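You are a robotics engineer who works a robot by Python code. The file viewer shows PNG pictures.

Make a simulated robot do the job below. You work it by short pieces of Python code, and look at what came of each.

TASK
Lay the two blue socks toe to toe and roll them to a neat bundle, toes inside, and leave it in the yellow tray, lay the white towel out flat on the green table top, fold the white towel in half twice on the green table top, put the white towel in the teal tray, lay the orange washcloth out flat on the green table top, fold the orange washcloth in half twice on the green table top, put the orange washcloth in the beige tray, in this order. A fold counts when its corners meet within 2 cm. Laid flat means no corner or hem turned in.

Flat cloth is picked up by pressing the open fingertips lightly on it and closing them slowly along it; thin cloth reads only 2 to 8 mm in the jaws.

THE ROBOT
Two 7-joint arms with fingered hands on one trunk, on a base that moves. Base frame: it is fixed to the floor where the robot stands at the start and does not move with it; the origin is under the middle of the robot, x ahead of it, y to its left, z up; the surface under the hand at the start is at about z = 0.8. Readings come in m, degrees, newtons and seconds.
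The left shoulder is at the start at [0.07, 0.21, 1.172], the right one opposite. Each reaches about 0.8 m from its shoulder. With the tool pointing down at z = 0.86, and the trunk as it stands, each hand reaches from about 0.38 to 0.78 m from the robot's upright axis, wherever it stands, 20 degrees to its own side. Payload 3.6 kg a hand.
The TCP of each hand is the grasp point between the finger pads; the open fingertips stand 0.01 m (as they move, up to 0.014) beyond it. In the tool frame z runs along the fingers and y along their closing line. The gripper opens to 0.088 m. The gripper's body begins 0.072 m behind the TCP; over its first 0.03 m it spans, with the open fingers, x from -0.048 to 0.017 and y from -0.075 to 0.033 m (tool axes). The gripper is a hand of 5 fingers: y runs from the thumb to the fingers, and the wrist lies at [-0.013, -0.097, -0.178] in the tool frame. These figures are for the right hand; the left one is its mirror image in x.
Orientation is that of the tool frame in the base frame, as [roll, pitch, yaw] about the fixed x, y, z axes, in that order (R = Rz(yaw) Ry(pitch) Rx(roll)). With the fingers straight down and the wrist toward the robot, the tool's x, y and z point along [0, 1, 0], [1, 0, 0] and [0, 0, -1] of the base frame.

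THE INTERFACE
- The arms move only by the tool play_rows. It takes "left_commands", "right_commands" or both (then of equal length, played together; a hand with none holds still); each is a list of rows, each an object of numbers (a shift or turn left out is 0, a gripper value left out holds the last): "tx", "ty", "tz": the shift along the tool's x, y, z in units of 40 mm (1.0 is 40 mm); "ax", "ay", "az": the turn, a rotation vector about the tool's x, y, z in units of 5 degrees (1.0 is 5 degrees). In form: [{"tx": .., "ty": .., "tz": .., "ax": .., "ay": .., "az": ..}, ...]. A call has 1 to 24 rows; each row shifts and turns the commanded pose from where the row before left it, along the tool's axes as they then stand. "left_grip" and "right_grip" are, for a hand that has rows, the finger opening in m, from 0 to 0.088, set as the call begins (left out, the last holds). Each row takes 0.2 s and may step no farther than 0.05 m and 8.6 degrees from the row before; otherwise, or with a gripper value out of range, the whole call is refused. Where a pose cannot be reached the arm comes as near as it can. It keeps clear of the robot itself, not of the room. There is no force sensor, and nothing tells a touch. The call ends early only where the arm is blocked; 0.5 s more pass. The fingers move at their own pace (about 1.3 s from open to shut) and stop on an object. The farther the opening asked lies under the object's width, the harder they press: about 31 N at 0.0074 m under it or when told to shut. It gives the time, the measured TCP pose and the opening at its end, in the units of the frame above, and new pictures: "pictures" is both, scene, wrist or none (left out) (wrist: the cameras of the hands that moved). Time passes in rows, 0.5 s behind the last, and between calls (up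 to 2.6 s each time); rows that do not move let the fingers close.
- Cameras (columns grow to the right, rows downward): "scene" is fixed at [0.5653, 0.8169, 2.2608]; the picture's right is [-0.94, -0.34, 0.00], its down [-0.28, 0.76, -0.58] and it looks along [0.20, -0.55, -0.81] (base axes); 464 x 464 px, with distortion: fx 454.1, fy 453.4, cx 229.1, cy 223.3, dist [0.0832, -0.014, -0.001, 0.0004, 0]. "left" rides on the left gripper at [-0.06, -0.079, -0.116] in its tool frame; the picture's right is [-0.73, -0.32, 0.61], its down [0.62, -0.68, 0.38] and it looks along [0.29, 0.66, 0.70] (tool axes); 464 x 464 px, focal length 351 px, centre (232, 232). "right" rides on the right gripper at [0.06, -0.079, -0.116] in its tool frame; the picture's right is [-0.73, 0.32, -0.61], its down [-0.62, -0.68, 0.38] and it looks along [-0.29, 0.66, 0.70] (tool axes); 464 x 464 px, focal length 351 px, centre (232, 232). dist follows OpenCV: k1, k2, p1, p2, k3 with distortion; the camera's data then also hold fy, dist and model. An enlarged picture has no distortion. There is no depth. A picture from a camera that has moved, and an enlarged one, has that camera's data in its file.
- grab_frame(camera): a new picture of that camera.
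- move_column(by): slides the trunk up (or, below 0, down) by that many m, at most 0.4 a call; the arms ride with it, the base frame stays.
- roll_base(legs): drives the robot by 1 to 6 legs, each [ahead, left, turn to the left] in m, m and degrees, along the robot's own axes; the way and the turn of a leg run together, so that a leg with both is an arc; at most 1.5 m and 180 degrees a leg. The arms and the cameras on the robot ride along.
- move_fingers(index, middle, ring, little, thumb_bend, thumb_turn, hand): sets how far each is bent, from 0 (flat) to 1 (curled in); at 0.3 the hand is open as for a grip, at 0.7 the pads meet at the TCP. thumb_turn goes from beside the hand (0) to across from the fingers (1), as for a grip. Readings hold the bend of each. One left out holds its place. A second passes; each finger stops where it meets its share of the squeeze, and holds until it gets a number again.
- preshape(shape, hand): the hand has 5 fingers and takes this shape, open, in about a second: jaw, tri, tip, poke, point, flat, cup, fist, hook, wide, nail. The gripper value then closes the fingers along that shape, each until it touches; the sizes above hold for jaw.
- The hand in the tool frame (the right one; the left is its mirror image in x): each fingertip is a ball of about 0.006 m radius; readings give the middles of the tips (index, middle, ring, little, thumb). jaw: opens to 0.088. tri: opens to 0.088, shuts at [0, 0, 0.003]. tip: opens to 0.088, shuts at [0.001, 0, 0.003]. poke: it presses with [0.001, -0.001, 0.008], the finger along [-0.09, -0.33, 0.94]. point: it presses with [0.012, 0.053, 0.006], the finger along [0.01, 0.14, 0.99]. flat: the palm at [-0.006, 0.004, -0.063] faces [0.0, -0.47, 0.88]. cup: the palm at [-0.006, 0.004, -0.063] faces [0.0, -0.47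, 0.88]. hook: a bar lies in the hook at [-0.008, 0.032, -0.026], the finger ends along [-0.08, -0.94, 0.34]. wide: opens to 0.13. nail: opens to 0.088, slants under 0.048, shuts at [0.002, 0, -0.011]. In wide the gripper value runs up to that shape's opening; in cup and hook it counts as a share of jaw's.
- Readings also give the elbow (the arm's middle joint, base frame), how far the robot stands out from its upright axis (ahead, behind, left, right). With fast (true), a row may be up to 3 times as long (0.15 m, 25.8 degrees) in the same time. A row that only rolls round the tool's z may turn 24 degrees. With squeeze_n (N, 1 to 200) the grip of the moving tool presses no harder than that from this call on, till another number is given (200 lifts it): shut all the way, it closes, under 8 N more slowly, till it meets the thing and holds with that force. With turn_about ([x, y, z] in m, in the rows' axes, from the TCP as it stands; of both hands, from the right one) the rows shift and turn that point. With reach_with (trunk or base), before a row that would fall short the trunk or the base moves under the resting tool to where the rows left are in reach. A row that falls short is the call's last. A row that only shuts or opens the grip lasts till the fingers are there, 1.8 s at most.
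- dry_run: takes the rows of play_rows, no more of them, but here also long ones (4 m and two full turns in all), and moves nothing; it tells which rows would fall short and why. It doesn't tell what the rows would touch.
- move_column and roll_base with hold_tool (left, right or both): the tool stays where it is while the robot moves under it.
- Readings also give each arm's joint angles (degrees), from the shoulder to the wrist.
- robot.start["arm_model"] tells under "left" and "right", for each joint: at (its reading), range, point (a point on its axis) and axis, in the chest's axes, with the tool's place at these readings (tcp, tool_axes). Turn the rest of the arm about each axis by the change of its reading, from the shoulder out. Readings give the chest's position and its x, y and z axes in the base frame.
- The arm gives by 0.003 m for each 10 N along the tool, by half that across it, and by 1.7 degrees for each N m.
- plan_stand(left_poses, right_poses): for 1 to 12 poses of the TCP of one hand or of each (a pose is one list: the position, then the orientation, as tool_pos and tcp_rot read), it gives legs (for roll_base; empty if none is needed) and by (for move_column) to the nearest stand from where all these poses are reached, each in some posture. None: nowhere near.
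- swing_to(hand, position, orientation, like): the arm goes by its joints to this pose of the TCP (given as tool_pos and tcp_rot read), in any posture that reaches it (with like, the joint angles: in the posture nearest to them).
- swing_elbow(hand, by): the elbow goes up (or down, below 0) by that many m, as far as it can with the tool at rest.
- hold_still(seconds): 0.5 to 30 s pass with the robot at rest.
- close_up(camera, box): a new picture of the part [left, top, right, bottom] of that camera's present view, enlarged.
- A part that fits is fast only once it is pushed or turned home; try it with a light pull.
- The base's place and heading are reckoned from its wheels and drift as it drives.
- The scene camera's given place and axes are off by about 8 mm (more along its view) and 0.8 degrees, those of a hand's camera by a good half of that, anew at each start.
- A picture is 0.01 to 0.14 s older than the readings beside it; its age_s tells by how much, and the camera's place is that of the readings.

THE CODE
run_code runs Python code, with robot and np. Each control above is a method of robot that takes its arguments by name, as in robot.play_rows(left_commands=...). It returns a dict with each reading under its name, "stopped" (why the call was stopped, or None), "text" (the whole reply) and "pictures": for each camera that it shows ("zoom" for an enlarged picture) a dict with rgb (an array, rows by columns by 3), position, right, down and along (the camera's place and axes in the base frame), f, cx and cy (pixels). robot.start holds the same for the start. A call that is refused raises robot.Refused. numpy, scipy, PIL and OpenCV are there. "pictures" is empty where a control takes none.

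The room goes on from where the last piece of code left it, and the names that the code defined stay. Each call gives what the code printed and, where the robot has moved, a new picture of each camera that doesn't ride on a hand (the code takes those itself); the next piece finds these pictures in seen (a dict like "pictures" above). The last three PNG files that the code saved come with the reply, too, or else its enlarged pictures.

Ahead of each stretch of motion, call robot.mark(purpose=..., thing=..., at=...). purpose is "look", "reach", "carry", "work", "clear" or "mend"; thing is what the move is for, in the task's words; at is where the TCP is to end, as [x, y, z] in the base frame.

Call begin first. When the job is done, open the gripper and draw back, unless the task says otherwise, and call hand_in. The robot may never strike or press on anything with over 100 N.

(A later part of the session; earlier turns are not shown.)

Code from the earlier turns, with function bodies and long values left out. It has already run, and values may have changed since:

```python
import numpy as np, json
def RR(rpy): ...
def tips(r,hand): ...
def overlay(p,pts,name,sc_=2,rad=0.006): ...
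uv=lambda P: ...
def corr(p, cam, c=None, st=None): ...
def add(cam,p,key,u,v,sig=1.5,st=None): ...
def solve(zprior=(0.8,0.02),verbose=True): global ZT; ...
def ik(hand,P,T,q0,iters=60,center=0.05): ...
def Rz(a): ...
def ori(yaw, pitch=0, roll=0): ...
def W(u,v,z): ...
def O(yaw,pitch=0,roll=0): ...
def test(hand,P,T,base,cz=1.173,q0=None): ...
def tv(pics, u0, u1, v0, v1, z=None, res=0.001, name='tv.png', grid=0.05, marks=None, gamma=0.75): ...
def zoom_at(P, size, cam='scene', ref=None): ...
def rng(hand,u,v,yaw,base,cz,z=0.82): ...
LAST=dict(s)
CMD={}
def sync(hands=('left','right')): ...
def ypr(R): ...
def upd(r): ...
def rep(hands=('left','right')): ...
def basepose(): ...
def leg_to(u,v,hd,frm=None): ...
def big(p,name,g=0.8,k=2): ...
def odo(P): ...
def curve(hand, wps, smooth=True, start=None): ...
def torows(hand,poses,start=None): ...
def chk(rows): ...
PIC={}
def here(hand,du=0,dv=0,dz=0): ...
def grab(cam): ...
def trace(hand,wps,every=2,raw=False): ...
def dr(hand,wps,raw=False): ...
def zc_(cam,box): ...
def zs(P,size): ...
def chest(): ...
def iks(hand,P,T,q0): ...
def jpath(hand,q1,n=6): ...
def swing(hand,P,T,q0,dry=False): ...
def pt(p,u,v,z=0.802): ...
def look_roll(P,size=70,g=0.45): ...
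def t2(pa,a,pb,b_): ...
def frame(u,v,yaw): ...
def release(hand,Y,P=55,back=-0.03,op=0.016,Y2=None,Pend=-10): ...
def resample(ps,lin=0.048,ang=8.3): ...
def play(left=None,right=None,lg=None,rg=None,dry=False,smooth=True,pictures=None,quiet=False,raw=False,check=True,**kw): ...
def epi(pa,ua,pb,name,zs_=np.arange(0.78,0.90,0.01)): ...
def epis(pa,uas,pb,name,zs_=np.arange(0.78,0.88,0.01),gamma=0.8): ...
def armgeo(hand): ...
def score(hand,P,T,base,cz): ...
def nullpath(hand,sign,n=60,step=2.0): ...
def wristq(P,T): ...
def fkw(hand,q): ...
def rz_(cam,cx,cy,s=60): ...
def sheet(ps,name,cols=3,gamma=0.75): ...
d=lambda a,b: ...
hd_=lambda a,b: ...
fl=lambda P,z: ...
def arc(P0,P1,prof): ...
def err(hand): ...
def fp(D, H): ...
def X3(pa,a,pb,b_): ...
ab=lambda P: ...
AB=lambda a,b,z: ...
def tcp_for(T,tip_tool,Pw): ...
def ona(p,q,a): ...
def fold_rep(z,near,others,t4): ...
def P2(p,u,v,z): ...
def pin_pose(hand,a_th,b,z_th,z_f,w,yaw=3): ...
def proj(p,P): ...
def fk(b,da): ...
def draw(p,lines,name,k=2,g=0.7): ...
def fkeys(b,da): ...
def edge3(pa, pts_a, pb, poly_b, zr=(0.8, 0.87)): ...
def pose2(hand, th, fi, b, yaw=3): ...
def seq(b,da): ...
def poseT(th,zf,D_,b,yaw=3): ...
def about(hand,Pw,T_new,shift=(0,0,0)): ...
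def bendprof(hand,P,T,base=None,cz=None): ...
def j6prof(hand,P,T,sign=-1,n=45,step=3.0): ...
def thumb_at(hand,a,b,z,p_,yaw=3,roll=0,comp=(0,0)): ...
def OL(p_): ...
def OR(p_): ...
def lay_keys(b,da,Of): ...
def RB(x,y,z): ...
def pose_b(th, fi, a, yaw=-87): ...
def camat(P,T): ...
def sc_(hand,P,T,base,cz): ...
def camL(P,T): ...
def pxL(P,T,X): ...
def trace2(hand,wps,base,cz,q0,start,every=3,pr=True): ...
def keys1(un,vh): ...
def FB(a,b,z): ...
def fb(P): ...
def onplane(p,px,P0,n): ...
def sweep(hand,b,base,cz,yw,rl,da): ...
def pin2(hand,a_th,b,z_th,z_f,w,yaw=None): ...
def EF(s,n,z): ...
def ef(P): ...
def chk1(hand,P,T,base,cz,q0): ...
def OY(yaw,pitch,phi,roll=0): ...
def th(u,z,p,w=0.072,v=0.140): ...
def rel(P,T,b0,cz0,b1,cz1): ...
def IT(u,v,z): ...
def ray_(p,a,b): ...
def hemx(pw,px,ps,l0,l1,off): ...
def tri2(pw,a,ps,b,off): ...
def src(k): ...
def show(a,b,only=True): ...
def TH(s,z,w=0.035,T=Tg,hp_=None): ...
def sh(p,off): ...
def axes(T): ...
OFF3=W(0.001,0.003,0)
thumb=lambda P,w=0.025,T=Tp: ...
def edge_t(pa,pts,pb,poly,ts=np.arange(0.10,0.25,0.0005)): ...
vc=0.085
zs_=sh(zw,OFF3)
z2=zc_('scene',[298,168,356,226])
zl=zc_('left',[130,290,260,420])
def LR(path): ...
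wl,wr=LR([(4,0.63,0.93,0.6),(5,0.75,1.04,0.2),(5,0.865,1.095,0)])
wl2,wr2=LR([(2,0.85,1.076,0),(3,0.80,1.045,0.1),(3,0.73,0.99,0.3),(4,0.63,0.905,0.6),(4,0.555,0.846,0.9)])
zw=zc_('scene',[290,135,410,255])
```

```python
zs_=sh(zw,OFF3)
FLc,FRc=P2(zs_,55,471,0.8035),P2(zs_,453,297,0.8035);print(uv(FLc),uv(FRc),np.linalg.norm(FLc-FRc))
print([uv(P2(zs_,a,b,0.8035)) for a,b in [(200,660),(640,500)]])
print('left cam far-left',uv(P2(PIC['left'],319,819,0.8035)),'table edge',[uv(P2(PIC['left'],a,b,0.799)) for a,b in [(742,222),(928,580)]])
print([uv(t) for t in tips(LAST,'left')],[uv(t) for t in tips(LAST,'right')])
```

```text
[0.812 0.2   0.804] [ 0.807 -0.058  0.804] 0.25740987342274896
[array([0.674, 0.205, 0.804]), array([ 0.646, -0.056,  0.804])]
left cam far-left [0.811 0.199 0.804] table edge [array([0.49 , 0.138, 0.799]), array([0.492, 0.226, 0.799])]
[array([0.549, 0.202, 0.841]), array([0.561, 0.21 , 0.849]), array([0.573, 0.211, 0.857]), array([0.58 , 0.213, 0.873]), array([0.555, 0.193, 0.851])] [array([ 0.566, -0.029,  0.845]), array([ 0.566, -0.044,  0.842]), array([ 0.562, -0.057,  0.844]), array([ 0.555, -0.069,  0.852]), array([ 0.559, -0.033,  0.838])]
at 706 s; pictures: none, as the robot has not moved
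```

```python
wl=[(4,W(0.524,0.205,0.820),O(-76,-6,26))];wr=[(4,W(0.535,-0.036,0.826),O(0,-42,0))]
robot.mark(purpose='work',thing='orange washcloth',at=list(wr[-1][1]))
play(left=wl,right=wr,quiet=True)
robot.mark(purpose='clear',thing='orange washcloth',at=list(wr[-1][1]))
play(left=[(4,*CMD['left'])],right=[(4,*CMD['right'])],lg=0.026,rg=0.026,pictures='wrist')
big(PIC['left'],'pl.png',0.7);big(PIC['right'],'pr.png',0.7)
zw=zc_('scene',[290,145,410,265]);big(zw,'zw.png',0.7)
```

```text
t 710.2 stopped None base [0.117 0.08  0.5  ] chest z 1.2192
  left [0.5242 0.2056 0.8193] [-75.7  -6.1  26.1] err mm [ 0.2  0.6 -0.7] w 0.0116 q [44, 60, -89, 121, 18, -26, 4] elb [0.312 0.539 1.089] bend [0.73, 0.75, 0.58, 0.58, 0.78, 1.0] tipz [0.8171 0.8284 0.8308 0.8461 0.8264]
  right [ 0.5367 -0.0374  0.8258] [ -0.3 -42.2   0. ] err mm [ 1.7 -1.4 -0.2] w 0.0255 q [7, 41, -69, 116, -62, -68, 97] elb [ 0.233 -0.305  0.972] bend [0.58, 0.58, 0.58, 0.58, 0.59, 1.0] tipz [0.8371 0.8361 0.8381 0.8473 0.8107]
at 711 s; pictures: scene, pl.png, pr.png, zw.png
```

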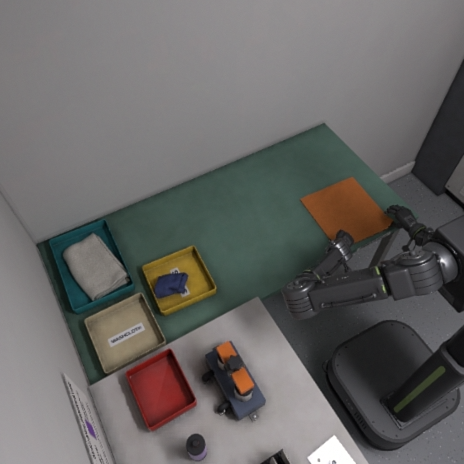

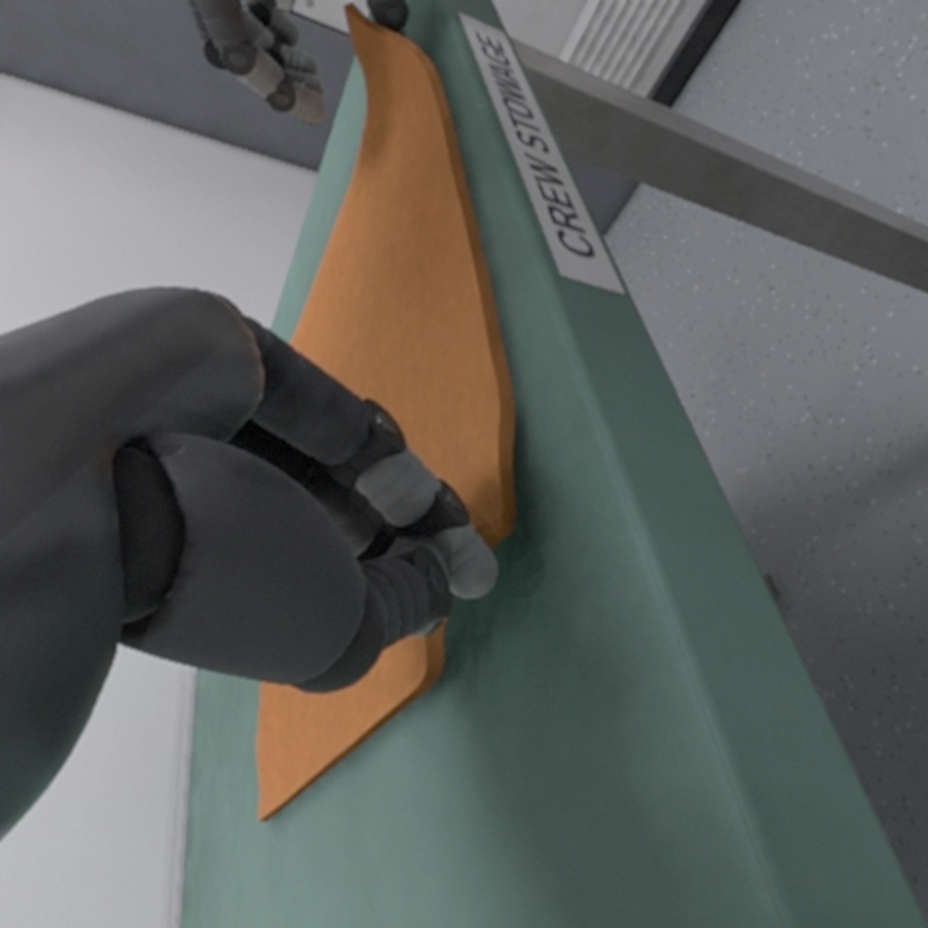

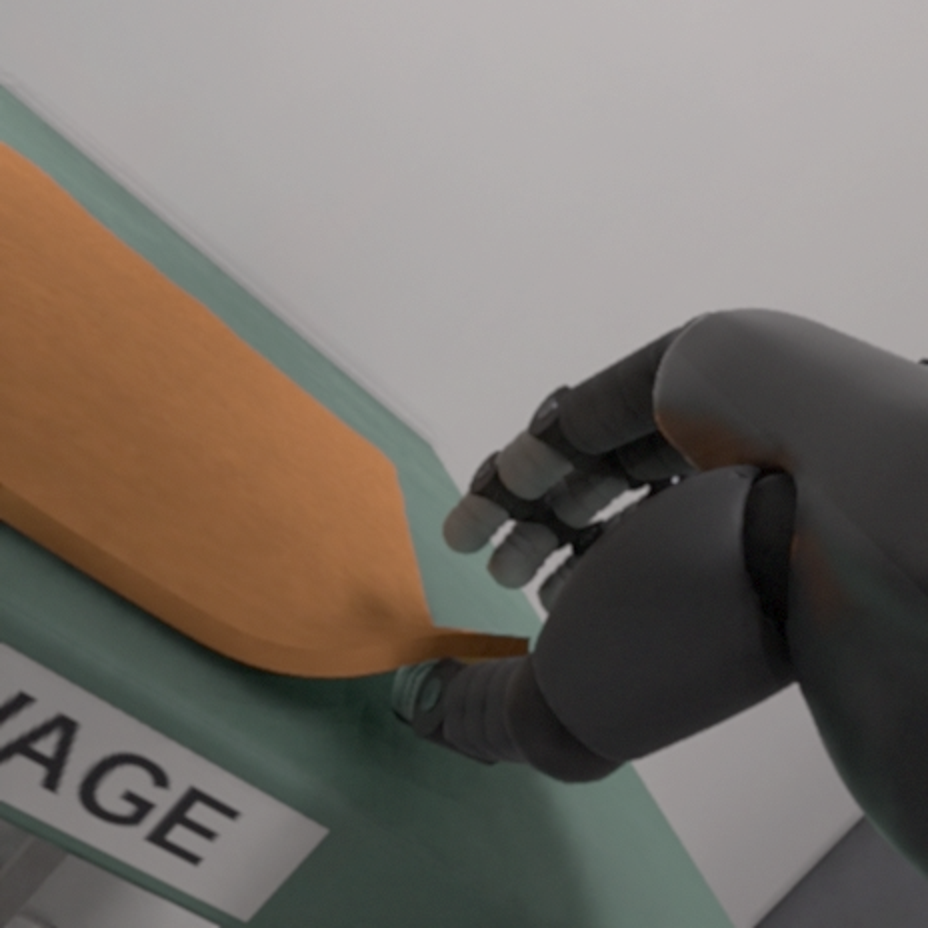

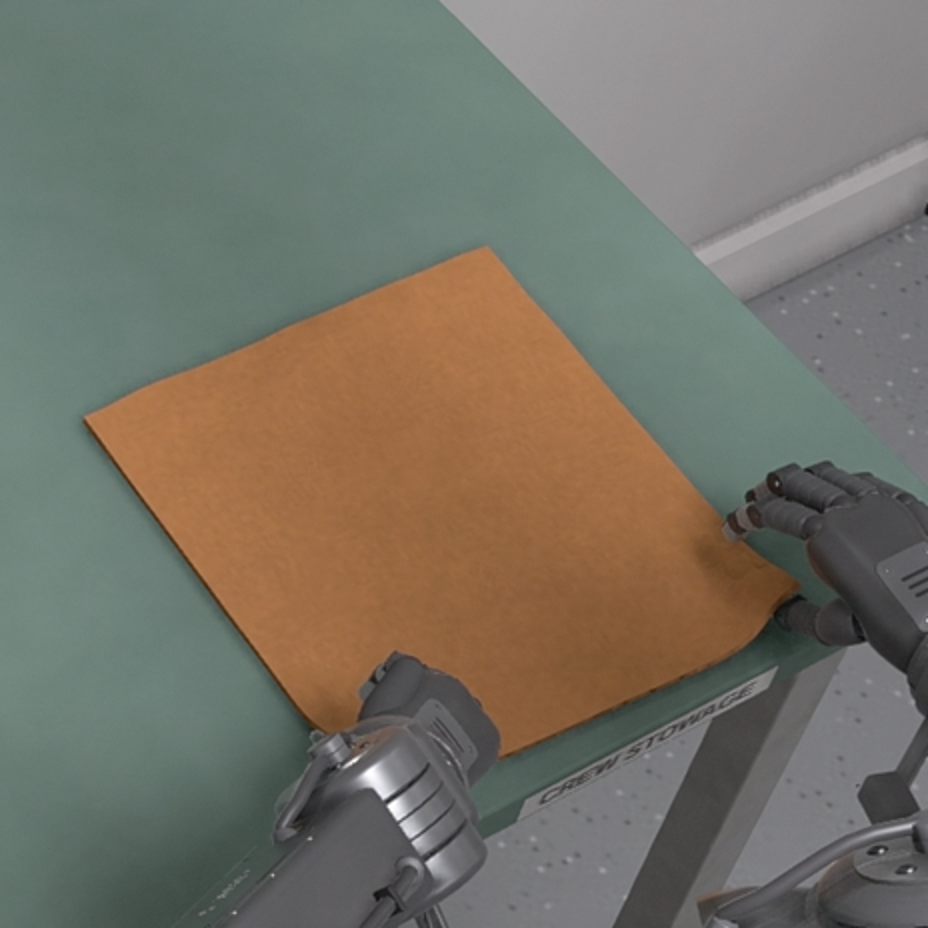

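```python
PR,TR=CMD['right']
print(np.array(LAST['left_fingertips']))
play(left=[(6,*CMD['left'])],right=[(3,PR-0.02*TR[:,2]+W(-0.008,0,-0.004),TR),(3,PR-0.04*TR[:,2]+W(-0.01,0,0.005),TR)],lg=0.06,pictures='wrist')
print(np.array(LAST['left_fingertips']))
big(PIC['left'],'pl.png',0.7);big(PIC['right'],'pr.png',0.7)
zw=zc_('scene',[290,145,410,265]);big(zw,'zw.png',0.7)
```

```text
[[-0.0041  0.0018  0.0006]
 [ 0.0088 -0.0001 -0.0059]
 [ 0.0227  0.0196  0.0004]
 [ 0.0357  0.022  -0.0101]
 [ 0.0011  0.0096 -0.0064]]
t 715.0 stopped None base [0.117 0.08  0.5  ] chest z 1.2192
  left [0.5242 0.2056 0.8192] [-75.8  -6.1  26.1] err mm [ 0.2  0.6 -0.8] w 0.0077 q [44, 60, -89, 121, 18, -26, 4] elb [0.312 0.539 1.089] bend [0.71, 0.74, 0.42, 0.45, 0.87, 1.0] tipz [0.8171 0.8293 0.8327 0.8467 0.8258]
  right [ 0.4988 -0.0363  0.8607] [ -0.3 -42.2   0. ] err mm [ 0.6 -0.3 -0. ] w 0.0255 q [-3, 42, -62, 126, -64, -68, 89] elb [ 0.195 -0.312  0.973] bend [0.58, 0.58, 0.58, 0.58, 0.59, 1.0] tipz [0.872  0.871  0.873  0.8822 0.8456]
[[-0.0037  0.0039  0.0009]
 [ 0.0092  0.0052 -0.0062]
 [ 0.0226  0.0368 -0.0001]
 [ 0.0347  0.0357 -0.0099]
 [ 0.0012  0.0113 -0.0056]]
at 716 s; pictures: scene, pl.png, pr.png, zw.png
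```

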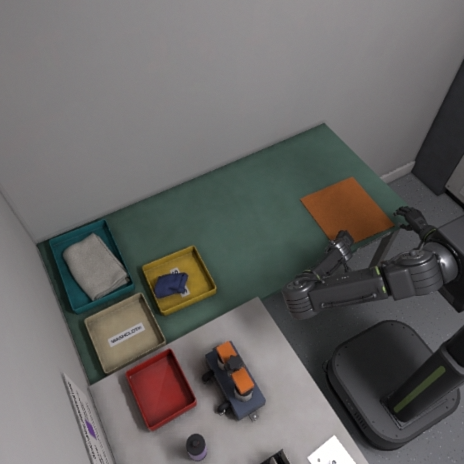

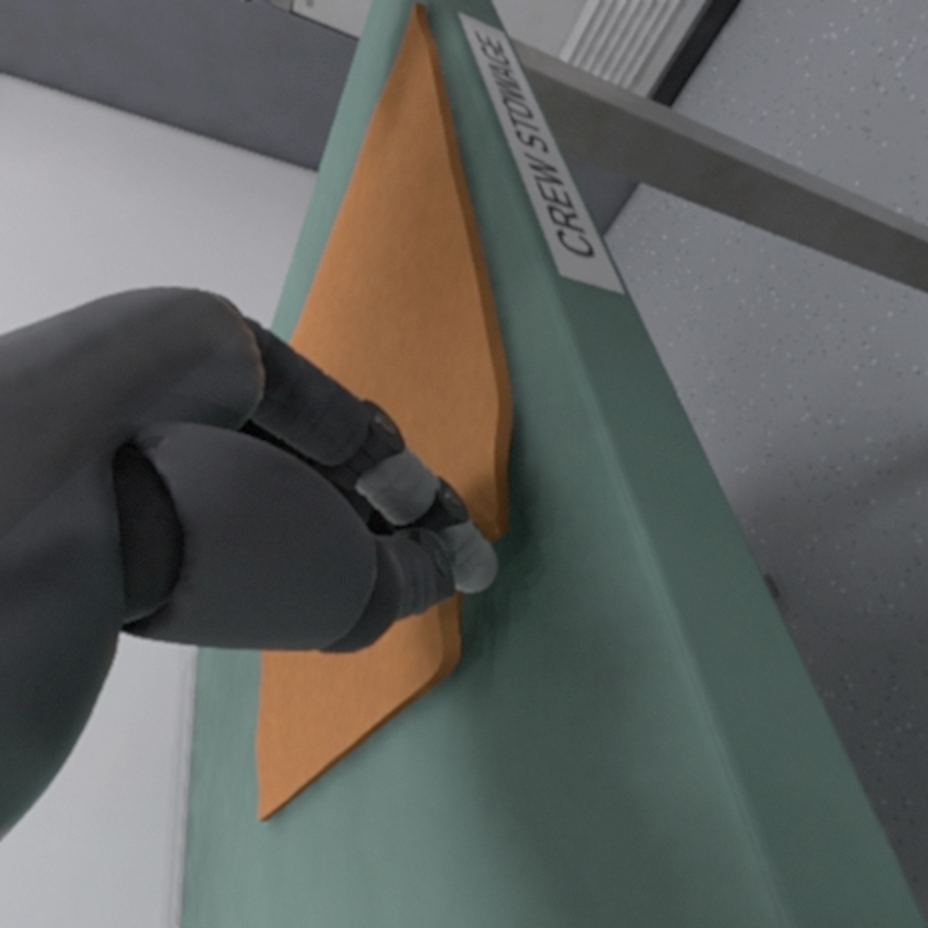

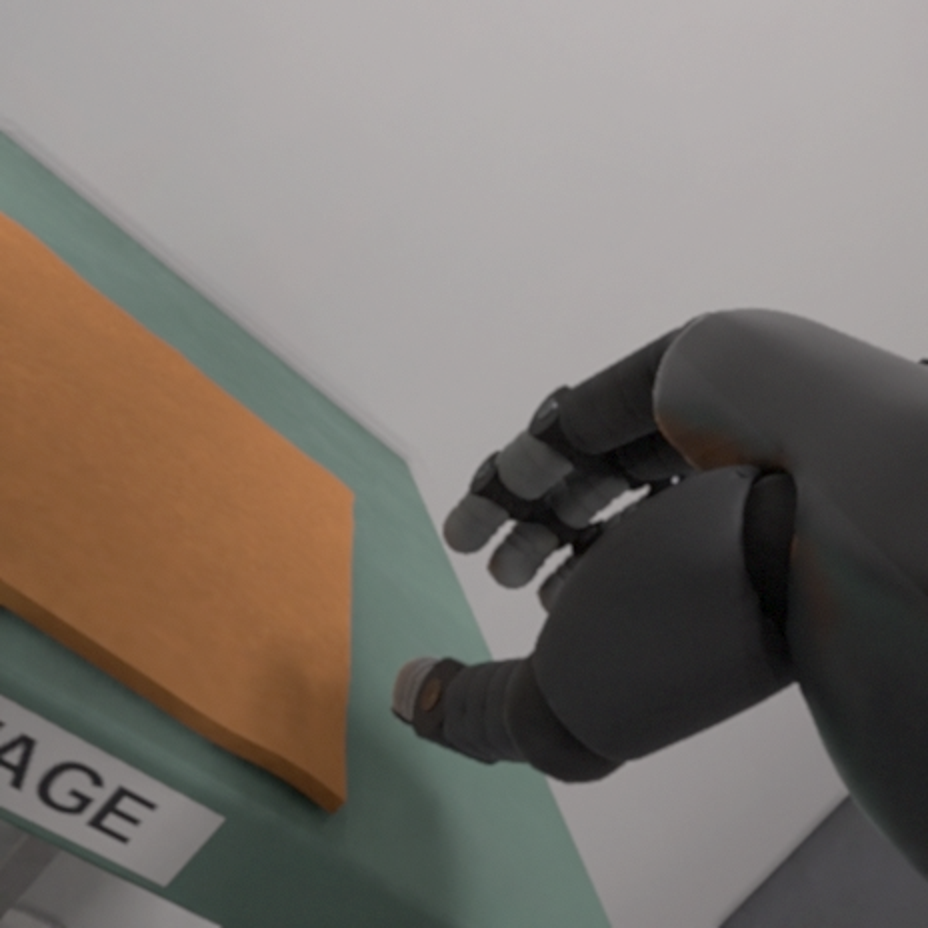

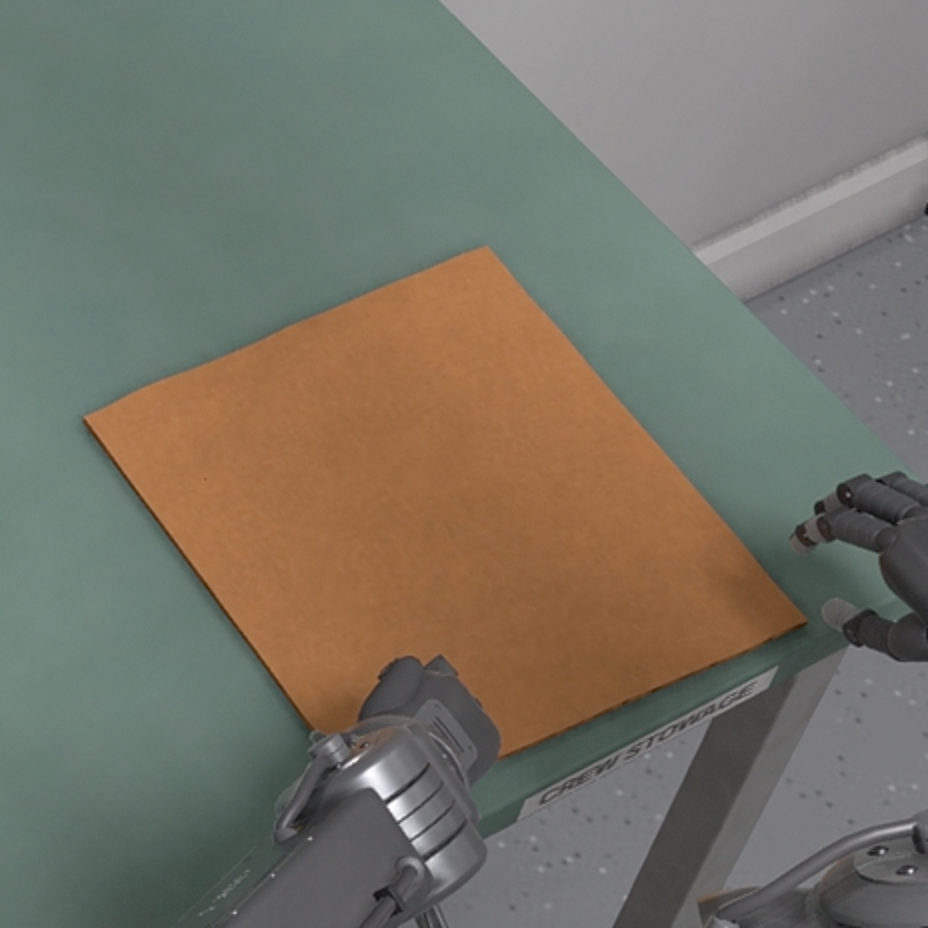

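```python
robot.mark(purpose='mend',thing='orange washcloth',at=list(CMD['left'][0]))
r=play(left=[(4,*CMD['left'])],lg=0.05,squeeze_n=200,pictures='wrist')
print(np.array(LAST['left_fingertips']));print(r['text'][:300])
zl=zc_('left',[150,190,310,350]);big(zl,'pl.png',0.6)
```

```text
t 718.8 stopped None base [0.117 0.08  0.5  ] chest z 1.2177
  left [0.5241 0.2057 0.8193] [-75.8  -6.1  26.1] err mm [ 0.1  0.7 -0.7] w 0.0499 q [44, 60, -89, 121, 18, -26, 4] elb [0.312 0.539 1.089] bend [0.47, 0.47, 0.47, 0.47, 0.47, 0.99] tipz [0.8172 0.8234 0.8322 0.8474 0.8139]
[[-0.005   0.0311  0.0032]
 [ 0.0087  0.0305  0.0029]
 [ 0.0246  0.0314  0.001 ]
 [ 0.0363  0.0329 -0.0101]
 [ 0.0004 -0.0326  0.0028]]
time: 718.8
left_tool_pos: [0.5337, -0.1793, 0.8193]
left_tcp_rot: [173.9, -26.1, -25.8]
left_width: 0.0499
left_shape: jaw
left_bend: [0.47, 0.47, 0.47, 0.47, 0.47, 0.99]
left_fingertips: [[-0.005, 0.0311, 0.0032], [0.0087, 0.0305, 0.0029], [0.0246, 0.0314, 0.001], [0.0363, 0.0329, -0.0101], [0.000
at 719 s; pictures: scene, pl.png
```

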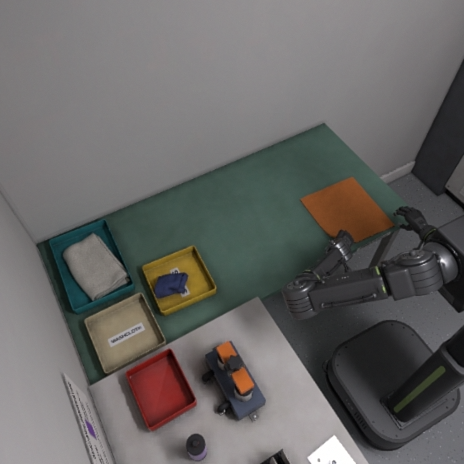

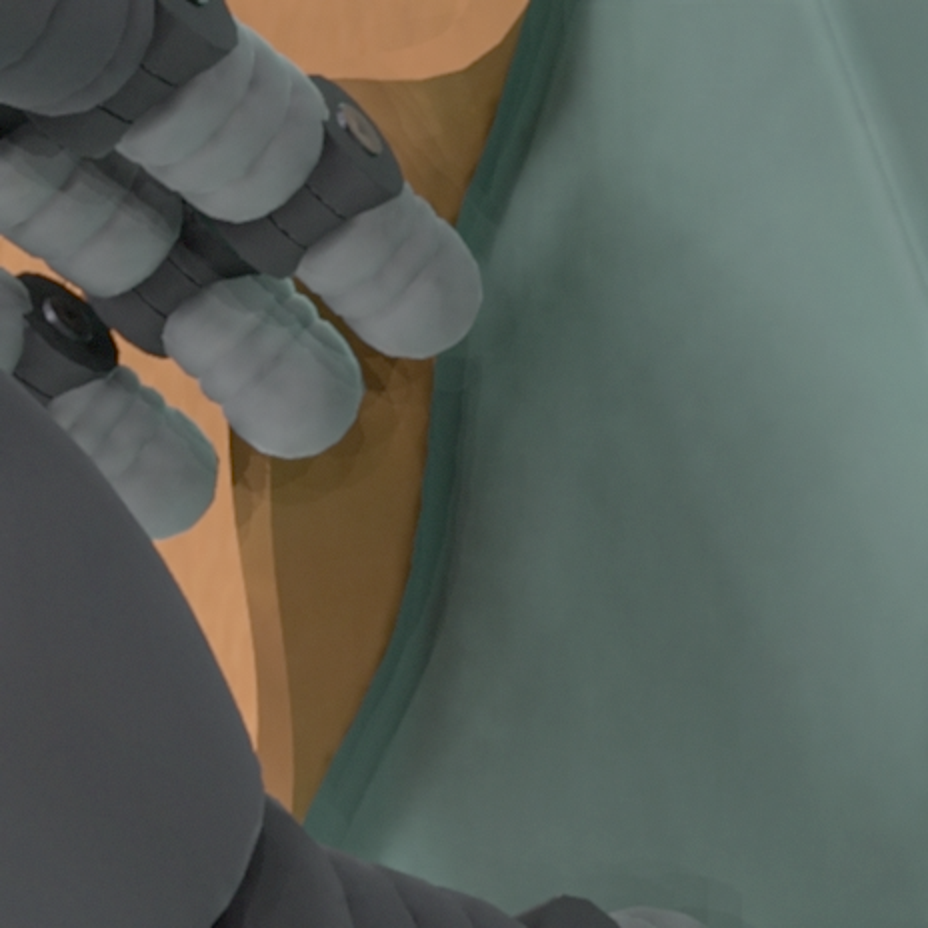

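```python
PL,TL=CMD['left']
robot.mark(purpose='clear',thing='orange washcloth',at=list(PL+W(-0.04,0.06,0.04)))
play(left=[(3,PL+W(-0.015,0.03,0.004),TL),(3,PL+W(-0.035,0.055,0.035),O(-70,-10,22))],pictures='wrist')
big(PIC['left'],'pl.png',0.7)
zw=zc_('scene',[290,145,410,265]);big(zw,'zw.png',0.7)
```

```text
t 720.6 stopped None base [0.117 0.08  0.5  ] chest z 1.2177
  left [0.4891 0.2606 0.855 ] [-70.2  -9.6  22.2] err mm [0.1 0.6 0. ] w 0.0499 q [43, 75, -87, 130, 21, -18, 7] elb [0.264 0.582 1.14 ] bend [0.47, 0.47, 0.47, 0.47, 0.47, 0.99] tipz [0.855  0.8603 0.8682 0.883  0.8476]
at 721 s; pictures: scene, pl.png, zw.png
```

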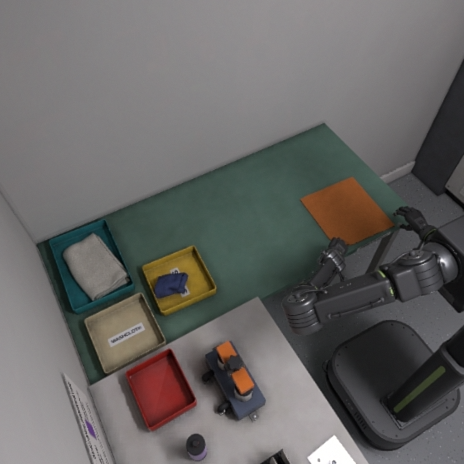

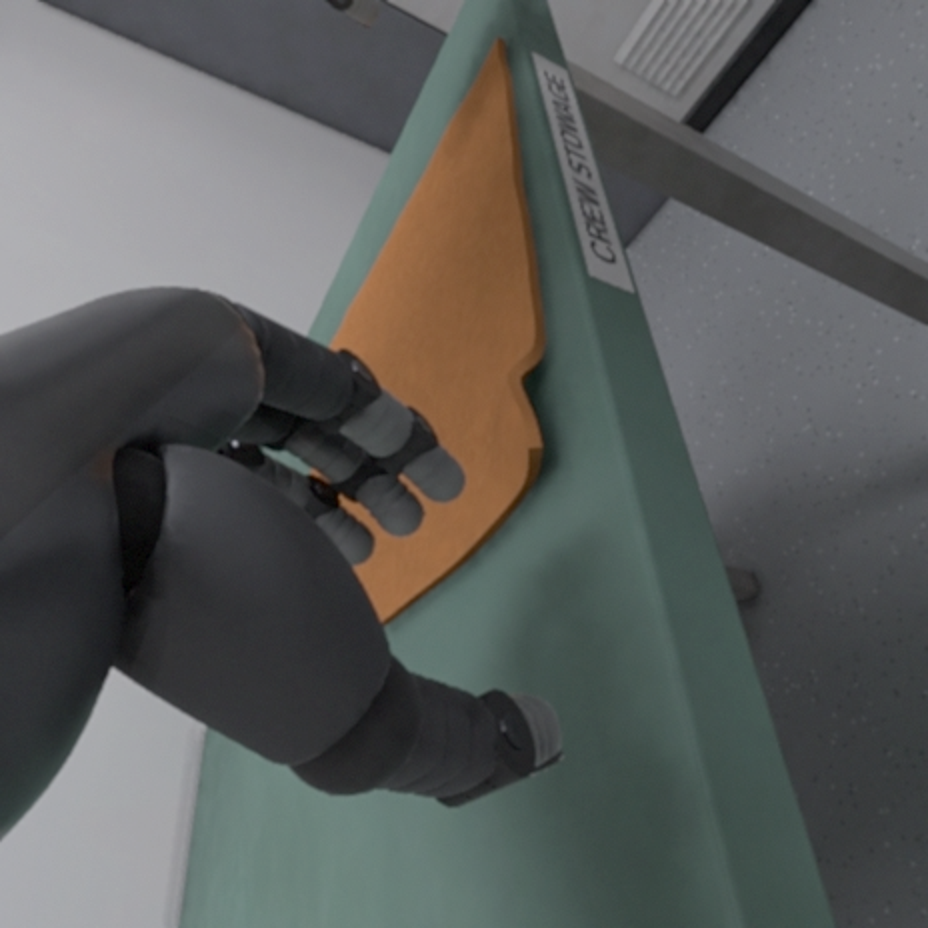

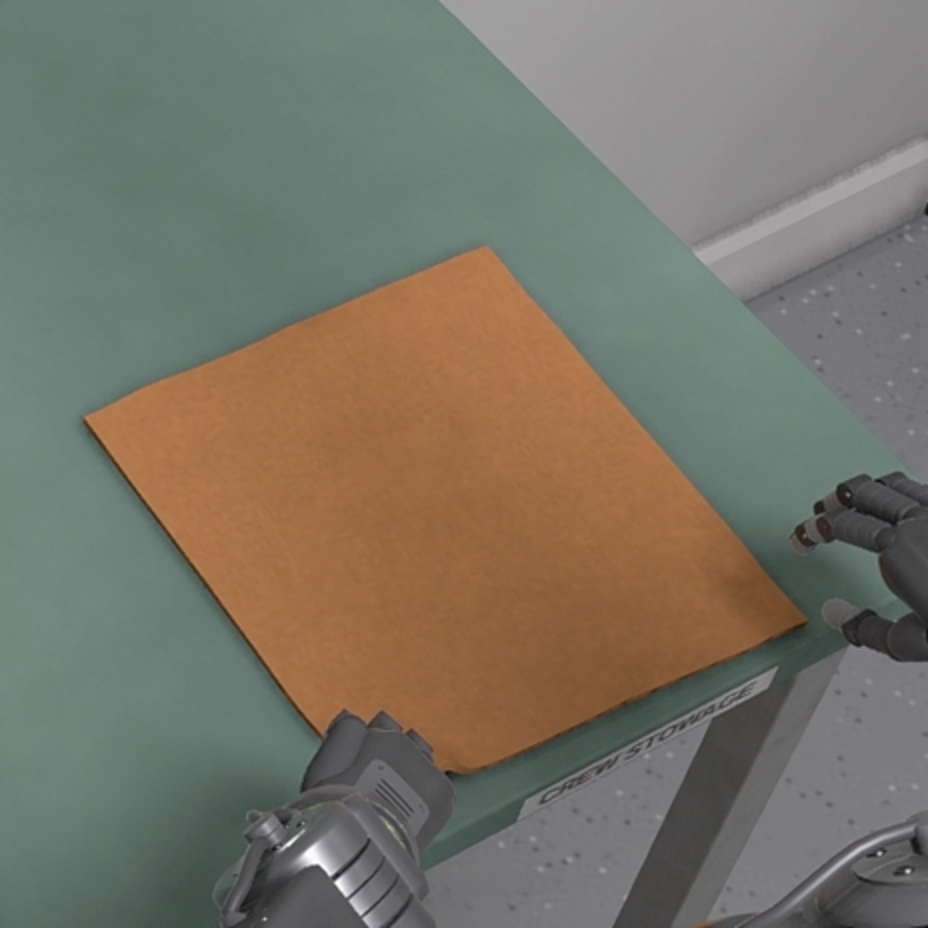

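```python
pl=PIC['left'];zl=zc_('left',[215,150,315,250]);big(zl,'zz.png',0.6)
zs_=sh(zw,OFF3)
FLc,FRc,NRc=[P2(zs_,a,b,0.8035) for a,b in [(84,417),(486,247),(807,621)]]
NLc=P2(pl,529,448,0.8035)
print([uv(x) for x in (FLc,FRc,NRc,NLc)],[round(float(np.linalg.norm(a-b)),4) for a,b in [(FLc,FRc),(FRc,NRc),(NRc,NLc),(NLc,FLc)]])
print([uv(P2(pl,a,b,0.8035)) for a,b in [(535,350),(527,485),(470,553),(500,40)]],[uv(P2(pl,521,378,z)) for z in (0.808,0.812,0.816)])
pr=PIC['right'];print('right cam',uv(P2(pr,346,800,0.8035)),uv(P2(pr,353,493,0.8035)))
```

```text
[array([0.791, 0.195, 0.804]), array([ 0.782, -0.061,  0.804]), array([ 0.505, -0.047,  0.804]), array([0.528, 0.185, 0.804])] [0.2568, 0.2777, 0.2336, 0.2629]
[array([0.517, 0.15 , 0.804]), array([0.532, 0.198, 0.804]), array([0.572, 0.204, 0.804]), array([ 0.507, -0.051,  0.804])] [array([0.522, 0.161, 0.808]), array([0.516, 0.167, 0.812]), array([0.511, 0.172, 0.816])]
right cam [ 0.513 -0.054  0.804] [ 0.795 -0.063  0.804]
at 721 s; pictures: zz.png
```

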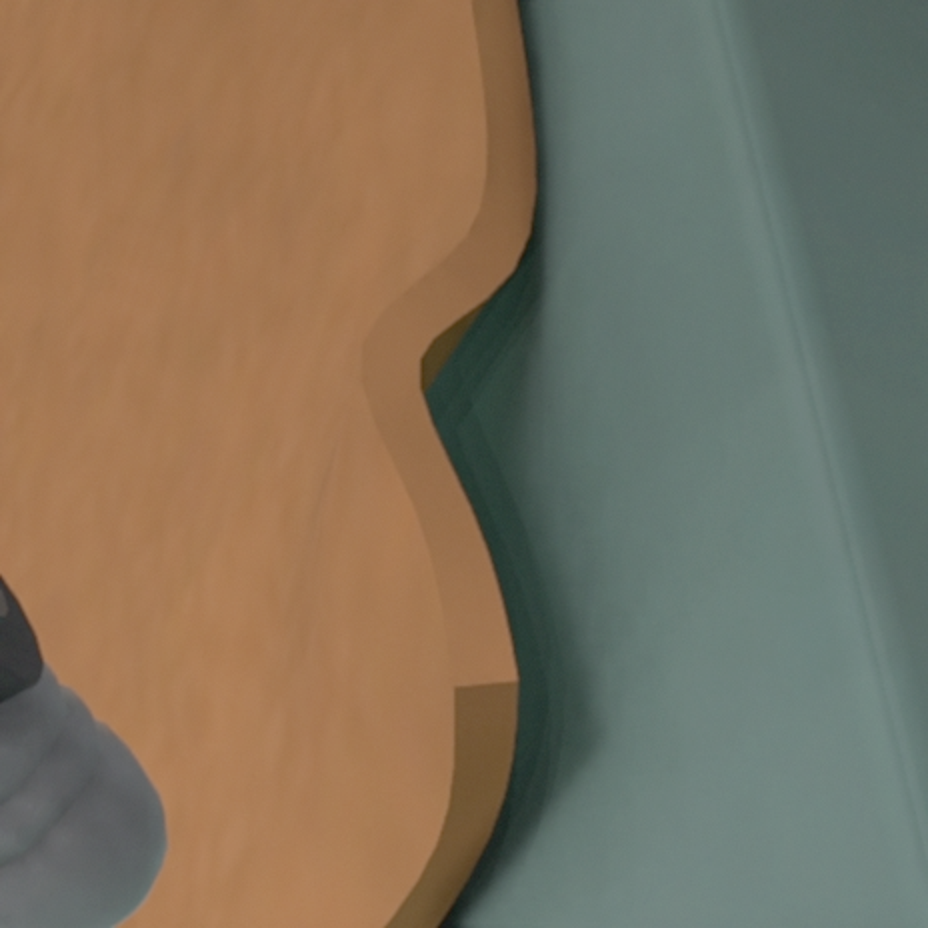

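```python
Ts=O(-78,9,2);mt=np.array(LAST['left_fingertips'])[1]
def MT(u,v,z): return tcp_for(Ts,mt,W(u,v,z))
P=MT(0.537,0.187,0.809);print([uv(P+Ts@np.array(t)) for t in LAST['left_fingertips']])
wl=[(4,MT(0.536,0.19,0.832),Ts),(2,MT(0.537,0.188,0.8092),Ts),(3,MT(0.535,0.2,0.8088),Ts),(2,MT(0.535,0.205,0.825),Ts),(3,MT(0.55,0.245,0.87),O(-66,0,4))]
robot.mark(purpose='work',thing='orange washcloth',at=list(wl[2][1]))
play(left=wl,pictures='wrist')
big(PIC['left'],'pl.png',0.7)
zw=zc_('scene',[290,145,410,265]);big(zw,'zw.png',0.7)
```

```text
[array([0.524, 0.184, 0.808]), array([0.537, 0.187, 0.809]), array([0.553, 0.189, 0.811]), array([0.564, 0.188, 0.822]), array([0.516, 0.246, 0.819])]
t 724.0 stopped None base [0.117 0.08  0.5  ] chest z 1.2176
  left [0.5356 0.2718 0.8776] [-66.1  -0.    4.2] err mm [ 0.6 -0.4  0.3] w 0.0498 q [68, 69, -97, 120, 75, -34, -17] elb [0.315 0.565 1.164] bend [0.47, 0.47, 0.47, 0.47, 0.47, 0.99] tipz [0.874  0.8753 0.8784 0.8903 0.8748]
at 724 s; pictures: scene, pl.png, zw.png
```

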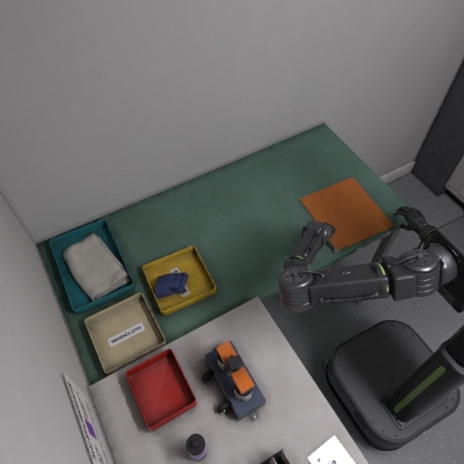

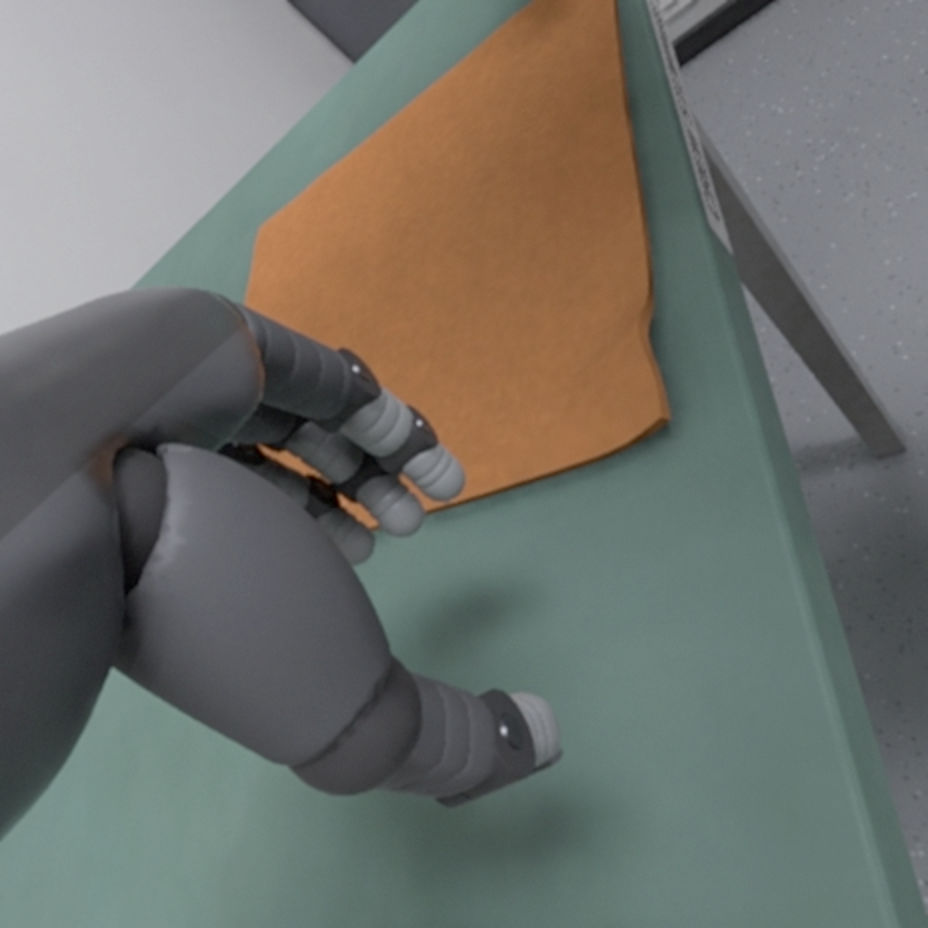

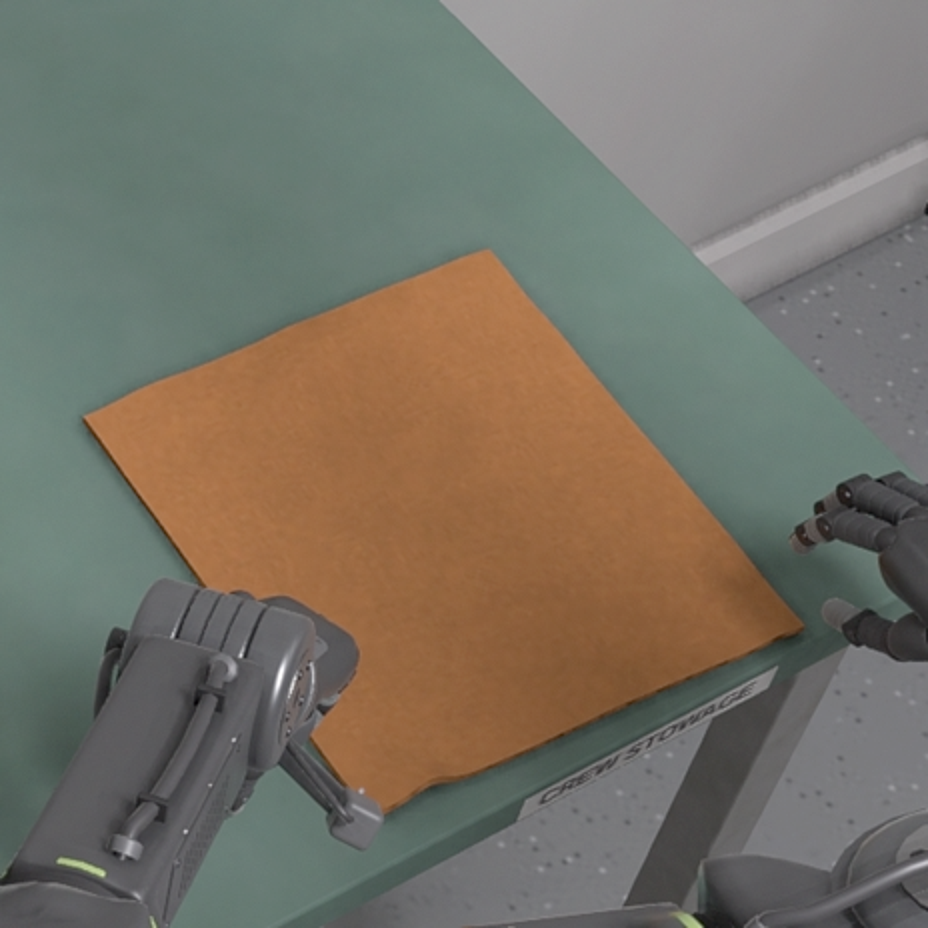

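```python
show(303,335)
zs_=sh(zw,OFF3)
FLc,FRc,NRc=[P2(zs_,a,b,0.8035) for a,b in [(84,417),(489,250),(803,627)]]
NLc=P2(PIC['left'],662,418,0.806)
print([uv(x) for x in (FLc,FRc,NRc,NLc)],[round(float(np.linalg.norm(a-b)),4) for a,b in [(FLc,FRc),(FRc,NRc),(NRc,NLc),(NLc,FLc)]])
```

```text
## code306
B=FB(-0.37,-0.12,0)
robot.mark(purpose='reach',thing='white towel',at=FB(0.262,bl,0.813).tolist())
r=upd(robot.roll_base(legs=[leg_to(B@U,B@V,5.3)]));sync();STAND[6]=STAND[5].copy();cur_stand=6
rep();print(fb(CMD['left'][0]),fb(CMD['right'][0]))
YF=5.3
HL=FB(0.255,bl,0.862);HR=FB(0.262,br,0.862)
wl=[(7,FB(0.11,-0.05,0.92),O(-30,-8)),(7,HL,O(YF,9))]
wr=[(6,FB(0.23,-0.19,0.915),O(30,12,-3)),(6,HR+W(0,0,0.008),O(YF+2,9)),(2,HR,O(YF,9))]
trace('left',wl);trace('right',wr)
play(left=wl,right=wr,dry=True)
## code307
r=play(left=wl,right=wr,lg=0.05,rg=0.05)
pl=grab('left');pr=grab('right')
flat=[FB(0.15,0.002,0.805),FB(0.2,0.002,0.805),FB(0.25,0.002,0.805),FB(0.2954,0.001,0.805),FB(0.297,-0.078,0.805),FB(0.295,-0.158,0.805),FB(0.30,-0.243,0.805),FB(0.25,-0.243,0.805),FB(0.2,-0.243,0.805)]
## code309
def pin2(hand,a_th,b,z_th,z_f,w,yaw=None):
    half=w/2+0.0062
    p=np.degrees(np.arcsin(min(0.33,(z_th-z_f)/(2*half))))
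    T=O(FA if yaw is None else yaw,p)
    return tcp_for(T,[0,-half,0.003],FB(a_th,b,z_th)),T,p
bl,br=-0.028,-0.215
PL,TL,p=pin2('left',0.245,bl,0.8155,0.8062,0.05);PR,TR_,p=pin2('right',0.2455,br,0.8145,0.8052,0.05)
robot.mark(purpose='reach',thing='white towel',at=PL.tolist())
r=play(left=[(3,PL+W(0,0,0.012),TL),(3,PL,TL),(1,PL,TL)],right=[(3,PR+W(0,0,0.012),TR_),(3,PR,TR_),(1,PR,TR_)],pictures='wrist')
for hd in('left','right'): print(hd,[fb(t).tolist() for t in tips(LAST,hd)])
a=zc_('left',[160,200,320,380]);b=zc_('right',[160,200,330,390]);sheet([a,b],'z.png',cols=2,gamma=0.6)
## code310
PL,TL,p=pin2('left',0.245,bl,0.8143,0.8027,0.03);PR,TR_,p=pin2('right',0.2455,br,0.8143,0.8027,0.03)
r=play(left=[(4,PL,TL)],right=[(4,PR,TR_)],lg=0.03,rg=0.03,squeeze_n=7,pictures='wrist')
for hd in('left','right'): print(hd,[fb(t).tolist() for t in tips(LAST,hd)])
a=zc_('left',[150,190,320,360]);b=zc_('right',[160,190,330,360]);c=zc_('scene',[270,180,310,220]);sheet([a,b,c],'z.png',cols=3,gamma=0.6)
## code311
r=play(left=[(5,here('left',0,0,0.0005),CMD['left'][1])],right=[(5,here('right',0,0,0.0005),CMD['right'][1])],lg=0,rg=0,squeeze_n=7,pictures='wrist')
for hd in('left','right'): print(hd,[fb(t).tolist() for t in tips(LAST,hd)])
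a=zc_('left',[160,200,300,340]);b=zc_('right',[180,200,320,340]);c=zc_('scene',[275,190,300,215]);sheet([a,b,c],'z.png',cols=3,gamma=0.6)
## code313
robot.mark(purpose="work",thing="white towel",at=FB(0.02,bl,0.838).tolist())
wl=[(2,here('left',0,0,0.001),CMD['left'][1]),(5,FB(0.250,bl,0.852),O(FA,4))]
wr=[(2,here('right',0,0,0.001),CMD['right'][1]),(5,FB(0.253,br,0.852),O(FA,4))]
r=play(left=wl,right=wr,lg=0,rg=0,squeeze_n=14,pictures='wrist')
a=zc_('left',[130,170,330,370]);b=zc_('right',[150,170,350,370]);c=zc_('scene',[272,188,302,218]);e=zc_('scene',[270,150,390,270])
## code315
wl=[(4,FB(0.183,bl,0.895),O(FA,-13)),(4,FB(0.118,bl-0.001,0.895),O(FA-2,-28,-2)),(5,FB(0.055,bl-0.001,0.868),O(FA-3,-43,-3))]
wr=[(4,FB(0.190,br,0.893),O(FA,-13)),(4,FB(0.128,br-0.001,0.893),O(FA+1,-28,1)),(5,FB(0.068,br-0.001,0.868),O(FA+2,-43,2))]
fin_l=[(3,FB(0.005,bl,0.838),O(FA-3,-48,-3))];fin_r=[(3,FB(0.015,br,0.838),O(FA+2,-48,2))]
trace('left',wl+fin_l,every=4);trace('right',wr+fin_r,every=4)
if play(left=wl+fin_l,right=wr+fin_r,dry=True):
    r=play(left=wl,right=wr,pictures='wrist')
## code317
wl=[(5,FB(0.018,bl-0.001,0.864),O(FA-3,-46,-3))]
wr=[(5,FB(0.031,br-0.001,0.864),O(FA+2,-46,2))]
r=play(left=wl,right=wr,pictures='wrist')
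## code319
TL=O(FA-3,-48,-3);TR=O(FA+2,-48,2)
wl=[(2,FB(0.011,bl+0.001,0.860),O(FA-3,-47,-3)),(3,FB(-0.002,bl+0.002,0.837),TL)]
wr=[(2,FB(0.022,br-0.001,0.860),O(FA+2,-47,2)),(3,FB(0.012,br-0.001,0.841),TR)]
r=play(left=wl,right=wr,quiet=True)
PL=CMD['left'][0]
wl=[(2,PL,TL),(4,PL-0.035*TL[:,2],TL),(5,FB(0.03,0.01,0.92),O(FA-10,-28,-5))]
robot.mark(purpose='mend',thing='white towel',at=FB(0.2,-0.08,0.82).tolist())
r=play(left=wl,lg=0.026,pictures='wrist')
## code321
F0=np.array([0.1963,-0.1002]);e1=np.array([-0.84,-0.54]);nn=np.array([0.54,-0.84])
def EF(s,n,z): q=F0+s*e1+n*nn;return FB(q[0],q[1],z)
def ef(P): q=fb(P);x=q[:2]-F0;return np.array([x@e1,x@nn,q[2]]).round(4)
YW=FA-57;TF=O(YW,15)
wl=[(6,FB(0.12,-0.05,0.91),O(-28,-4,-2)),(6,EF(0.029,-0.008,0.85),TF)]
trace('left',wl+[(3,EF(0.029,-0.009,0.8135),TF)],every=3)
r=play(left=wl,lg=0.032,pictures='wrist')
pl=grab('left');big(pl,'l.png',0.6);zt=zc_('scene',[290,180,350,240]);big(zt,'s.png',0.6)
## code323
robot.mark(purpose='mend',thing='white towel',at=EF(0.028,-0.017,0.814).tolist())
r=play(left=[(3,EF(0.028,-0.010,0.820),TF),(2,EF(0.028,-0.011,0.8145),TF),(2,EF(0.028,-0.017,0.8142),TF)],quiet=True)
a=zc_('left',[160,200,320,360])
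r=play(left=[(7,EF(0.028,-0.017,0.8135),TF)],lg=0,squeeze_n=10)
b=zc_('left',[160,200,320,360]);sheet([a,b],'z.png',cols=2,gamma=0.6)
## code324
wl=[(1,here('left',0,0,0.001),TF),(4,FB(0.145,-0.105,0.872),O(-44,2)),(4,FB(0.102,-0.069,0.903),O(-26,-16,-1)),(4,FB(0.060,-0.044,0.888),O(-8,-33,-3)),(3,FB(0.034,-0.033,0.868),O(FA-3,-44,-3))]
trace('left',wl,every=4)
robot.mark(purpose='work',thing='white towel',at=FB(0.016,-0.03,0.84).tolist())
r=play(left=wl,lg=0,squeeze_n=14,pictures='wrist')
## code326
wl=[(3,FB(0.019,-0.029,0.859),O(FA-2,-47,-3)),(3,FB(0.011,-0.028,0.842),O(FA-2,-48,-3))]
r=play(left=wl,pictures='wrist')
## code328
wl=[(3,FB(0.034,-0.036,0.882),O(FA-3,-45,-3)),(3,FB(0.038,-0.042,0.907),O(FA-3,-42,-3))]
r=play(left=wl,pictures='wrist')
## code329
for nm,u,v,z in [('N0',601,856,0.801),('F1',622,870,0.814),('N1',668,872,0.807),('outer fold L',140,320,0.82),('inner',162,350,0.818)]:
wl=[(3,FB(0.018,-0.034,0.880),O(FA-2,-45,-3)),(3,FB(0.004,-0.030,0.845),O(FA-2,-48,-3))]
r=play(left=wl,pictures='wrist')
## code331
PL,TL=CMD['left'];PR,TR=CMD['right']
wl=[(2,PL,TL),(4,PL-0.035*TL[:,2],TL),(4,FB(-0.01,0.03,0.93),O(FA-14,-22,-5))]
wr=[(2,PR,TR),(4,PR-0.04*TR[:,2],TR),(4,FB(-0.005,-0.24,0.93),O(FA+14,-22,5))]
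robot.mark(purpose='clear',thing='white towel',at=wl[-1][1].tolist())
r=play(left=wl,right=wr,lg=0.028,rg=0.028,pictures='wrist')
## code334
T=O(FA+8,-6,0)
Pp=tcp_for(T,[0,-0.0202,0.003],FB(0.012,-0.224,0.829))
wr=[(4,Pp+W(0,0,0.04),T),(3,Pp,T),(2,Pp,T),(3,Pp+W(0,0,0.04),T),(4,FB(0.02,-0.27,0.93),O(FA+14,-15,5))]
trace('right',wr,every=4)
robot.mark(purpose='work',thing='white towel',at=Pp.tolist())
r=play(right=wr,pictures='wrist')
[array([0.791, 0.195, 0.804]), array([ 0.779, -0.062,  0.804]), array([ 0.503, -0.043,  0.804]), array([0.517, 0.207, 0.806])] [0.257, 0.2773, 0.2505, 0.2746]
at 724 s; pictures: none, as the robot has not moved
```

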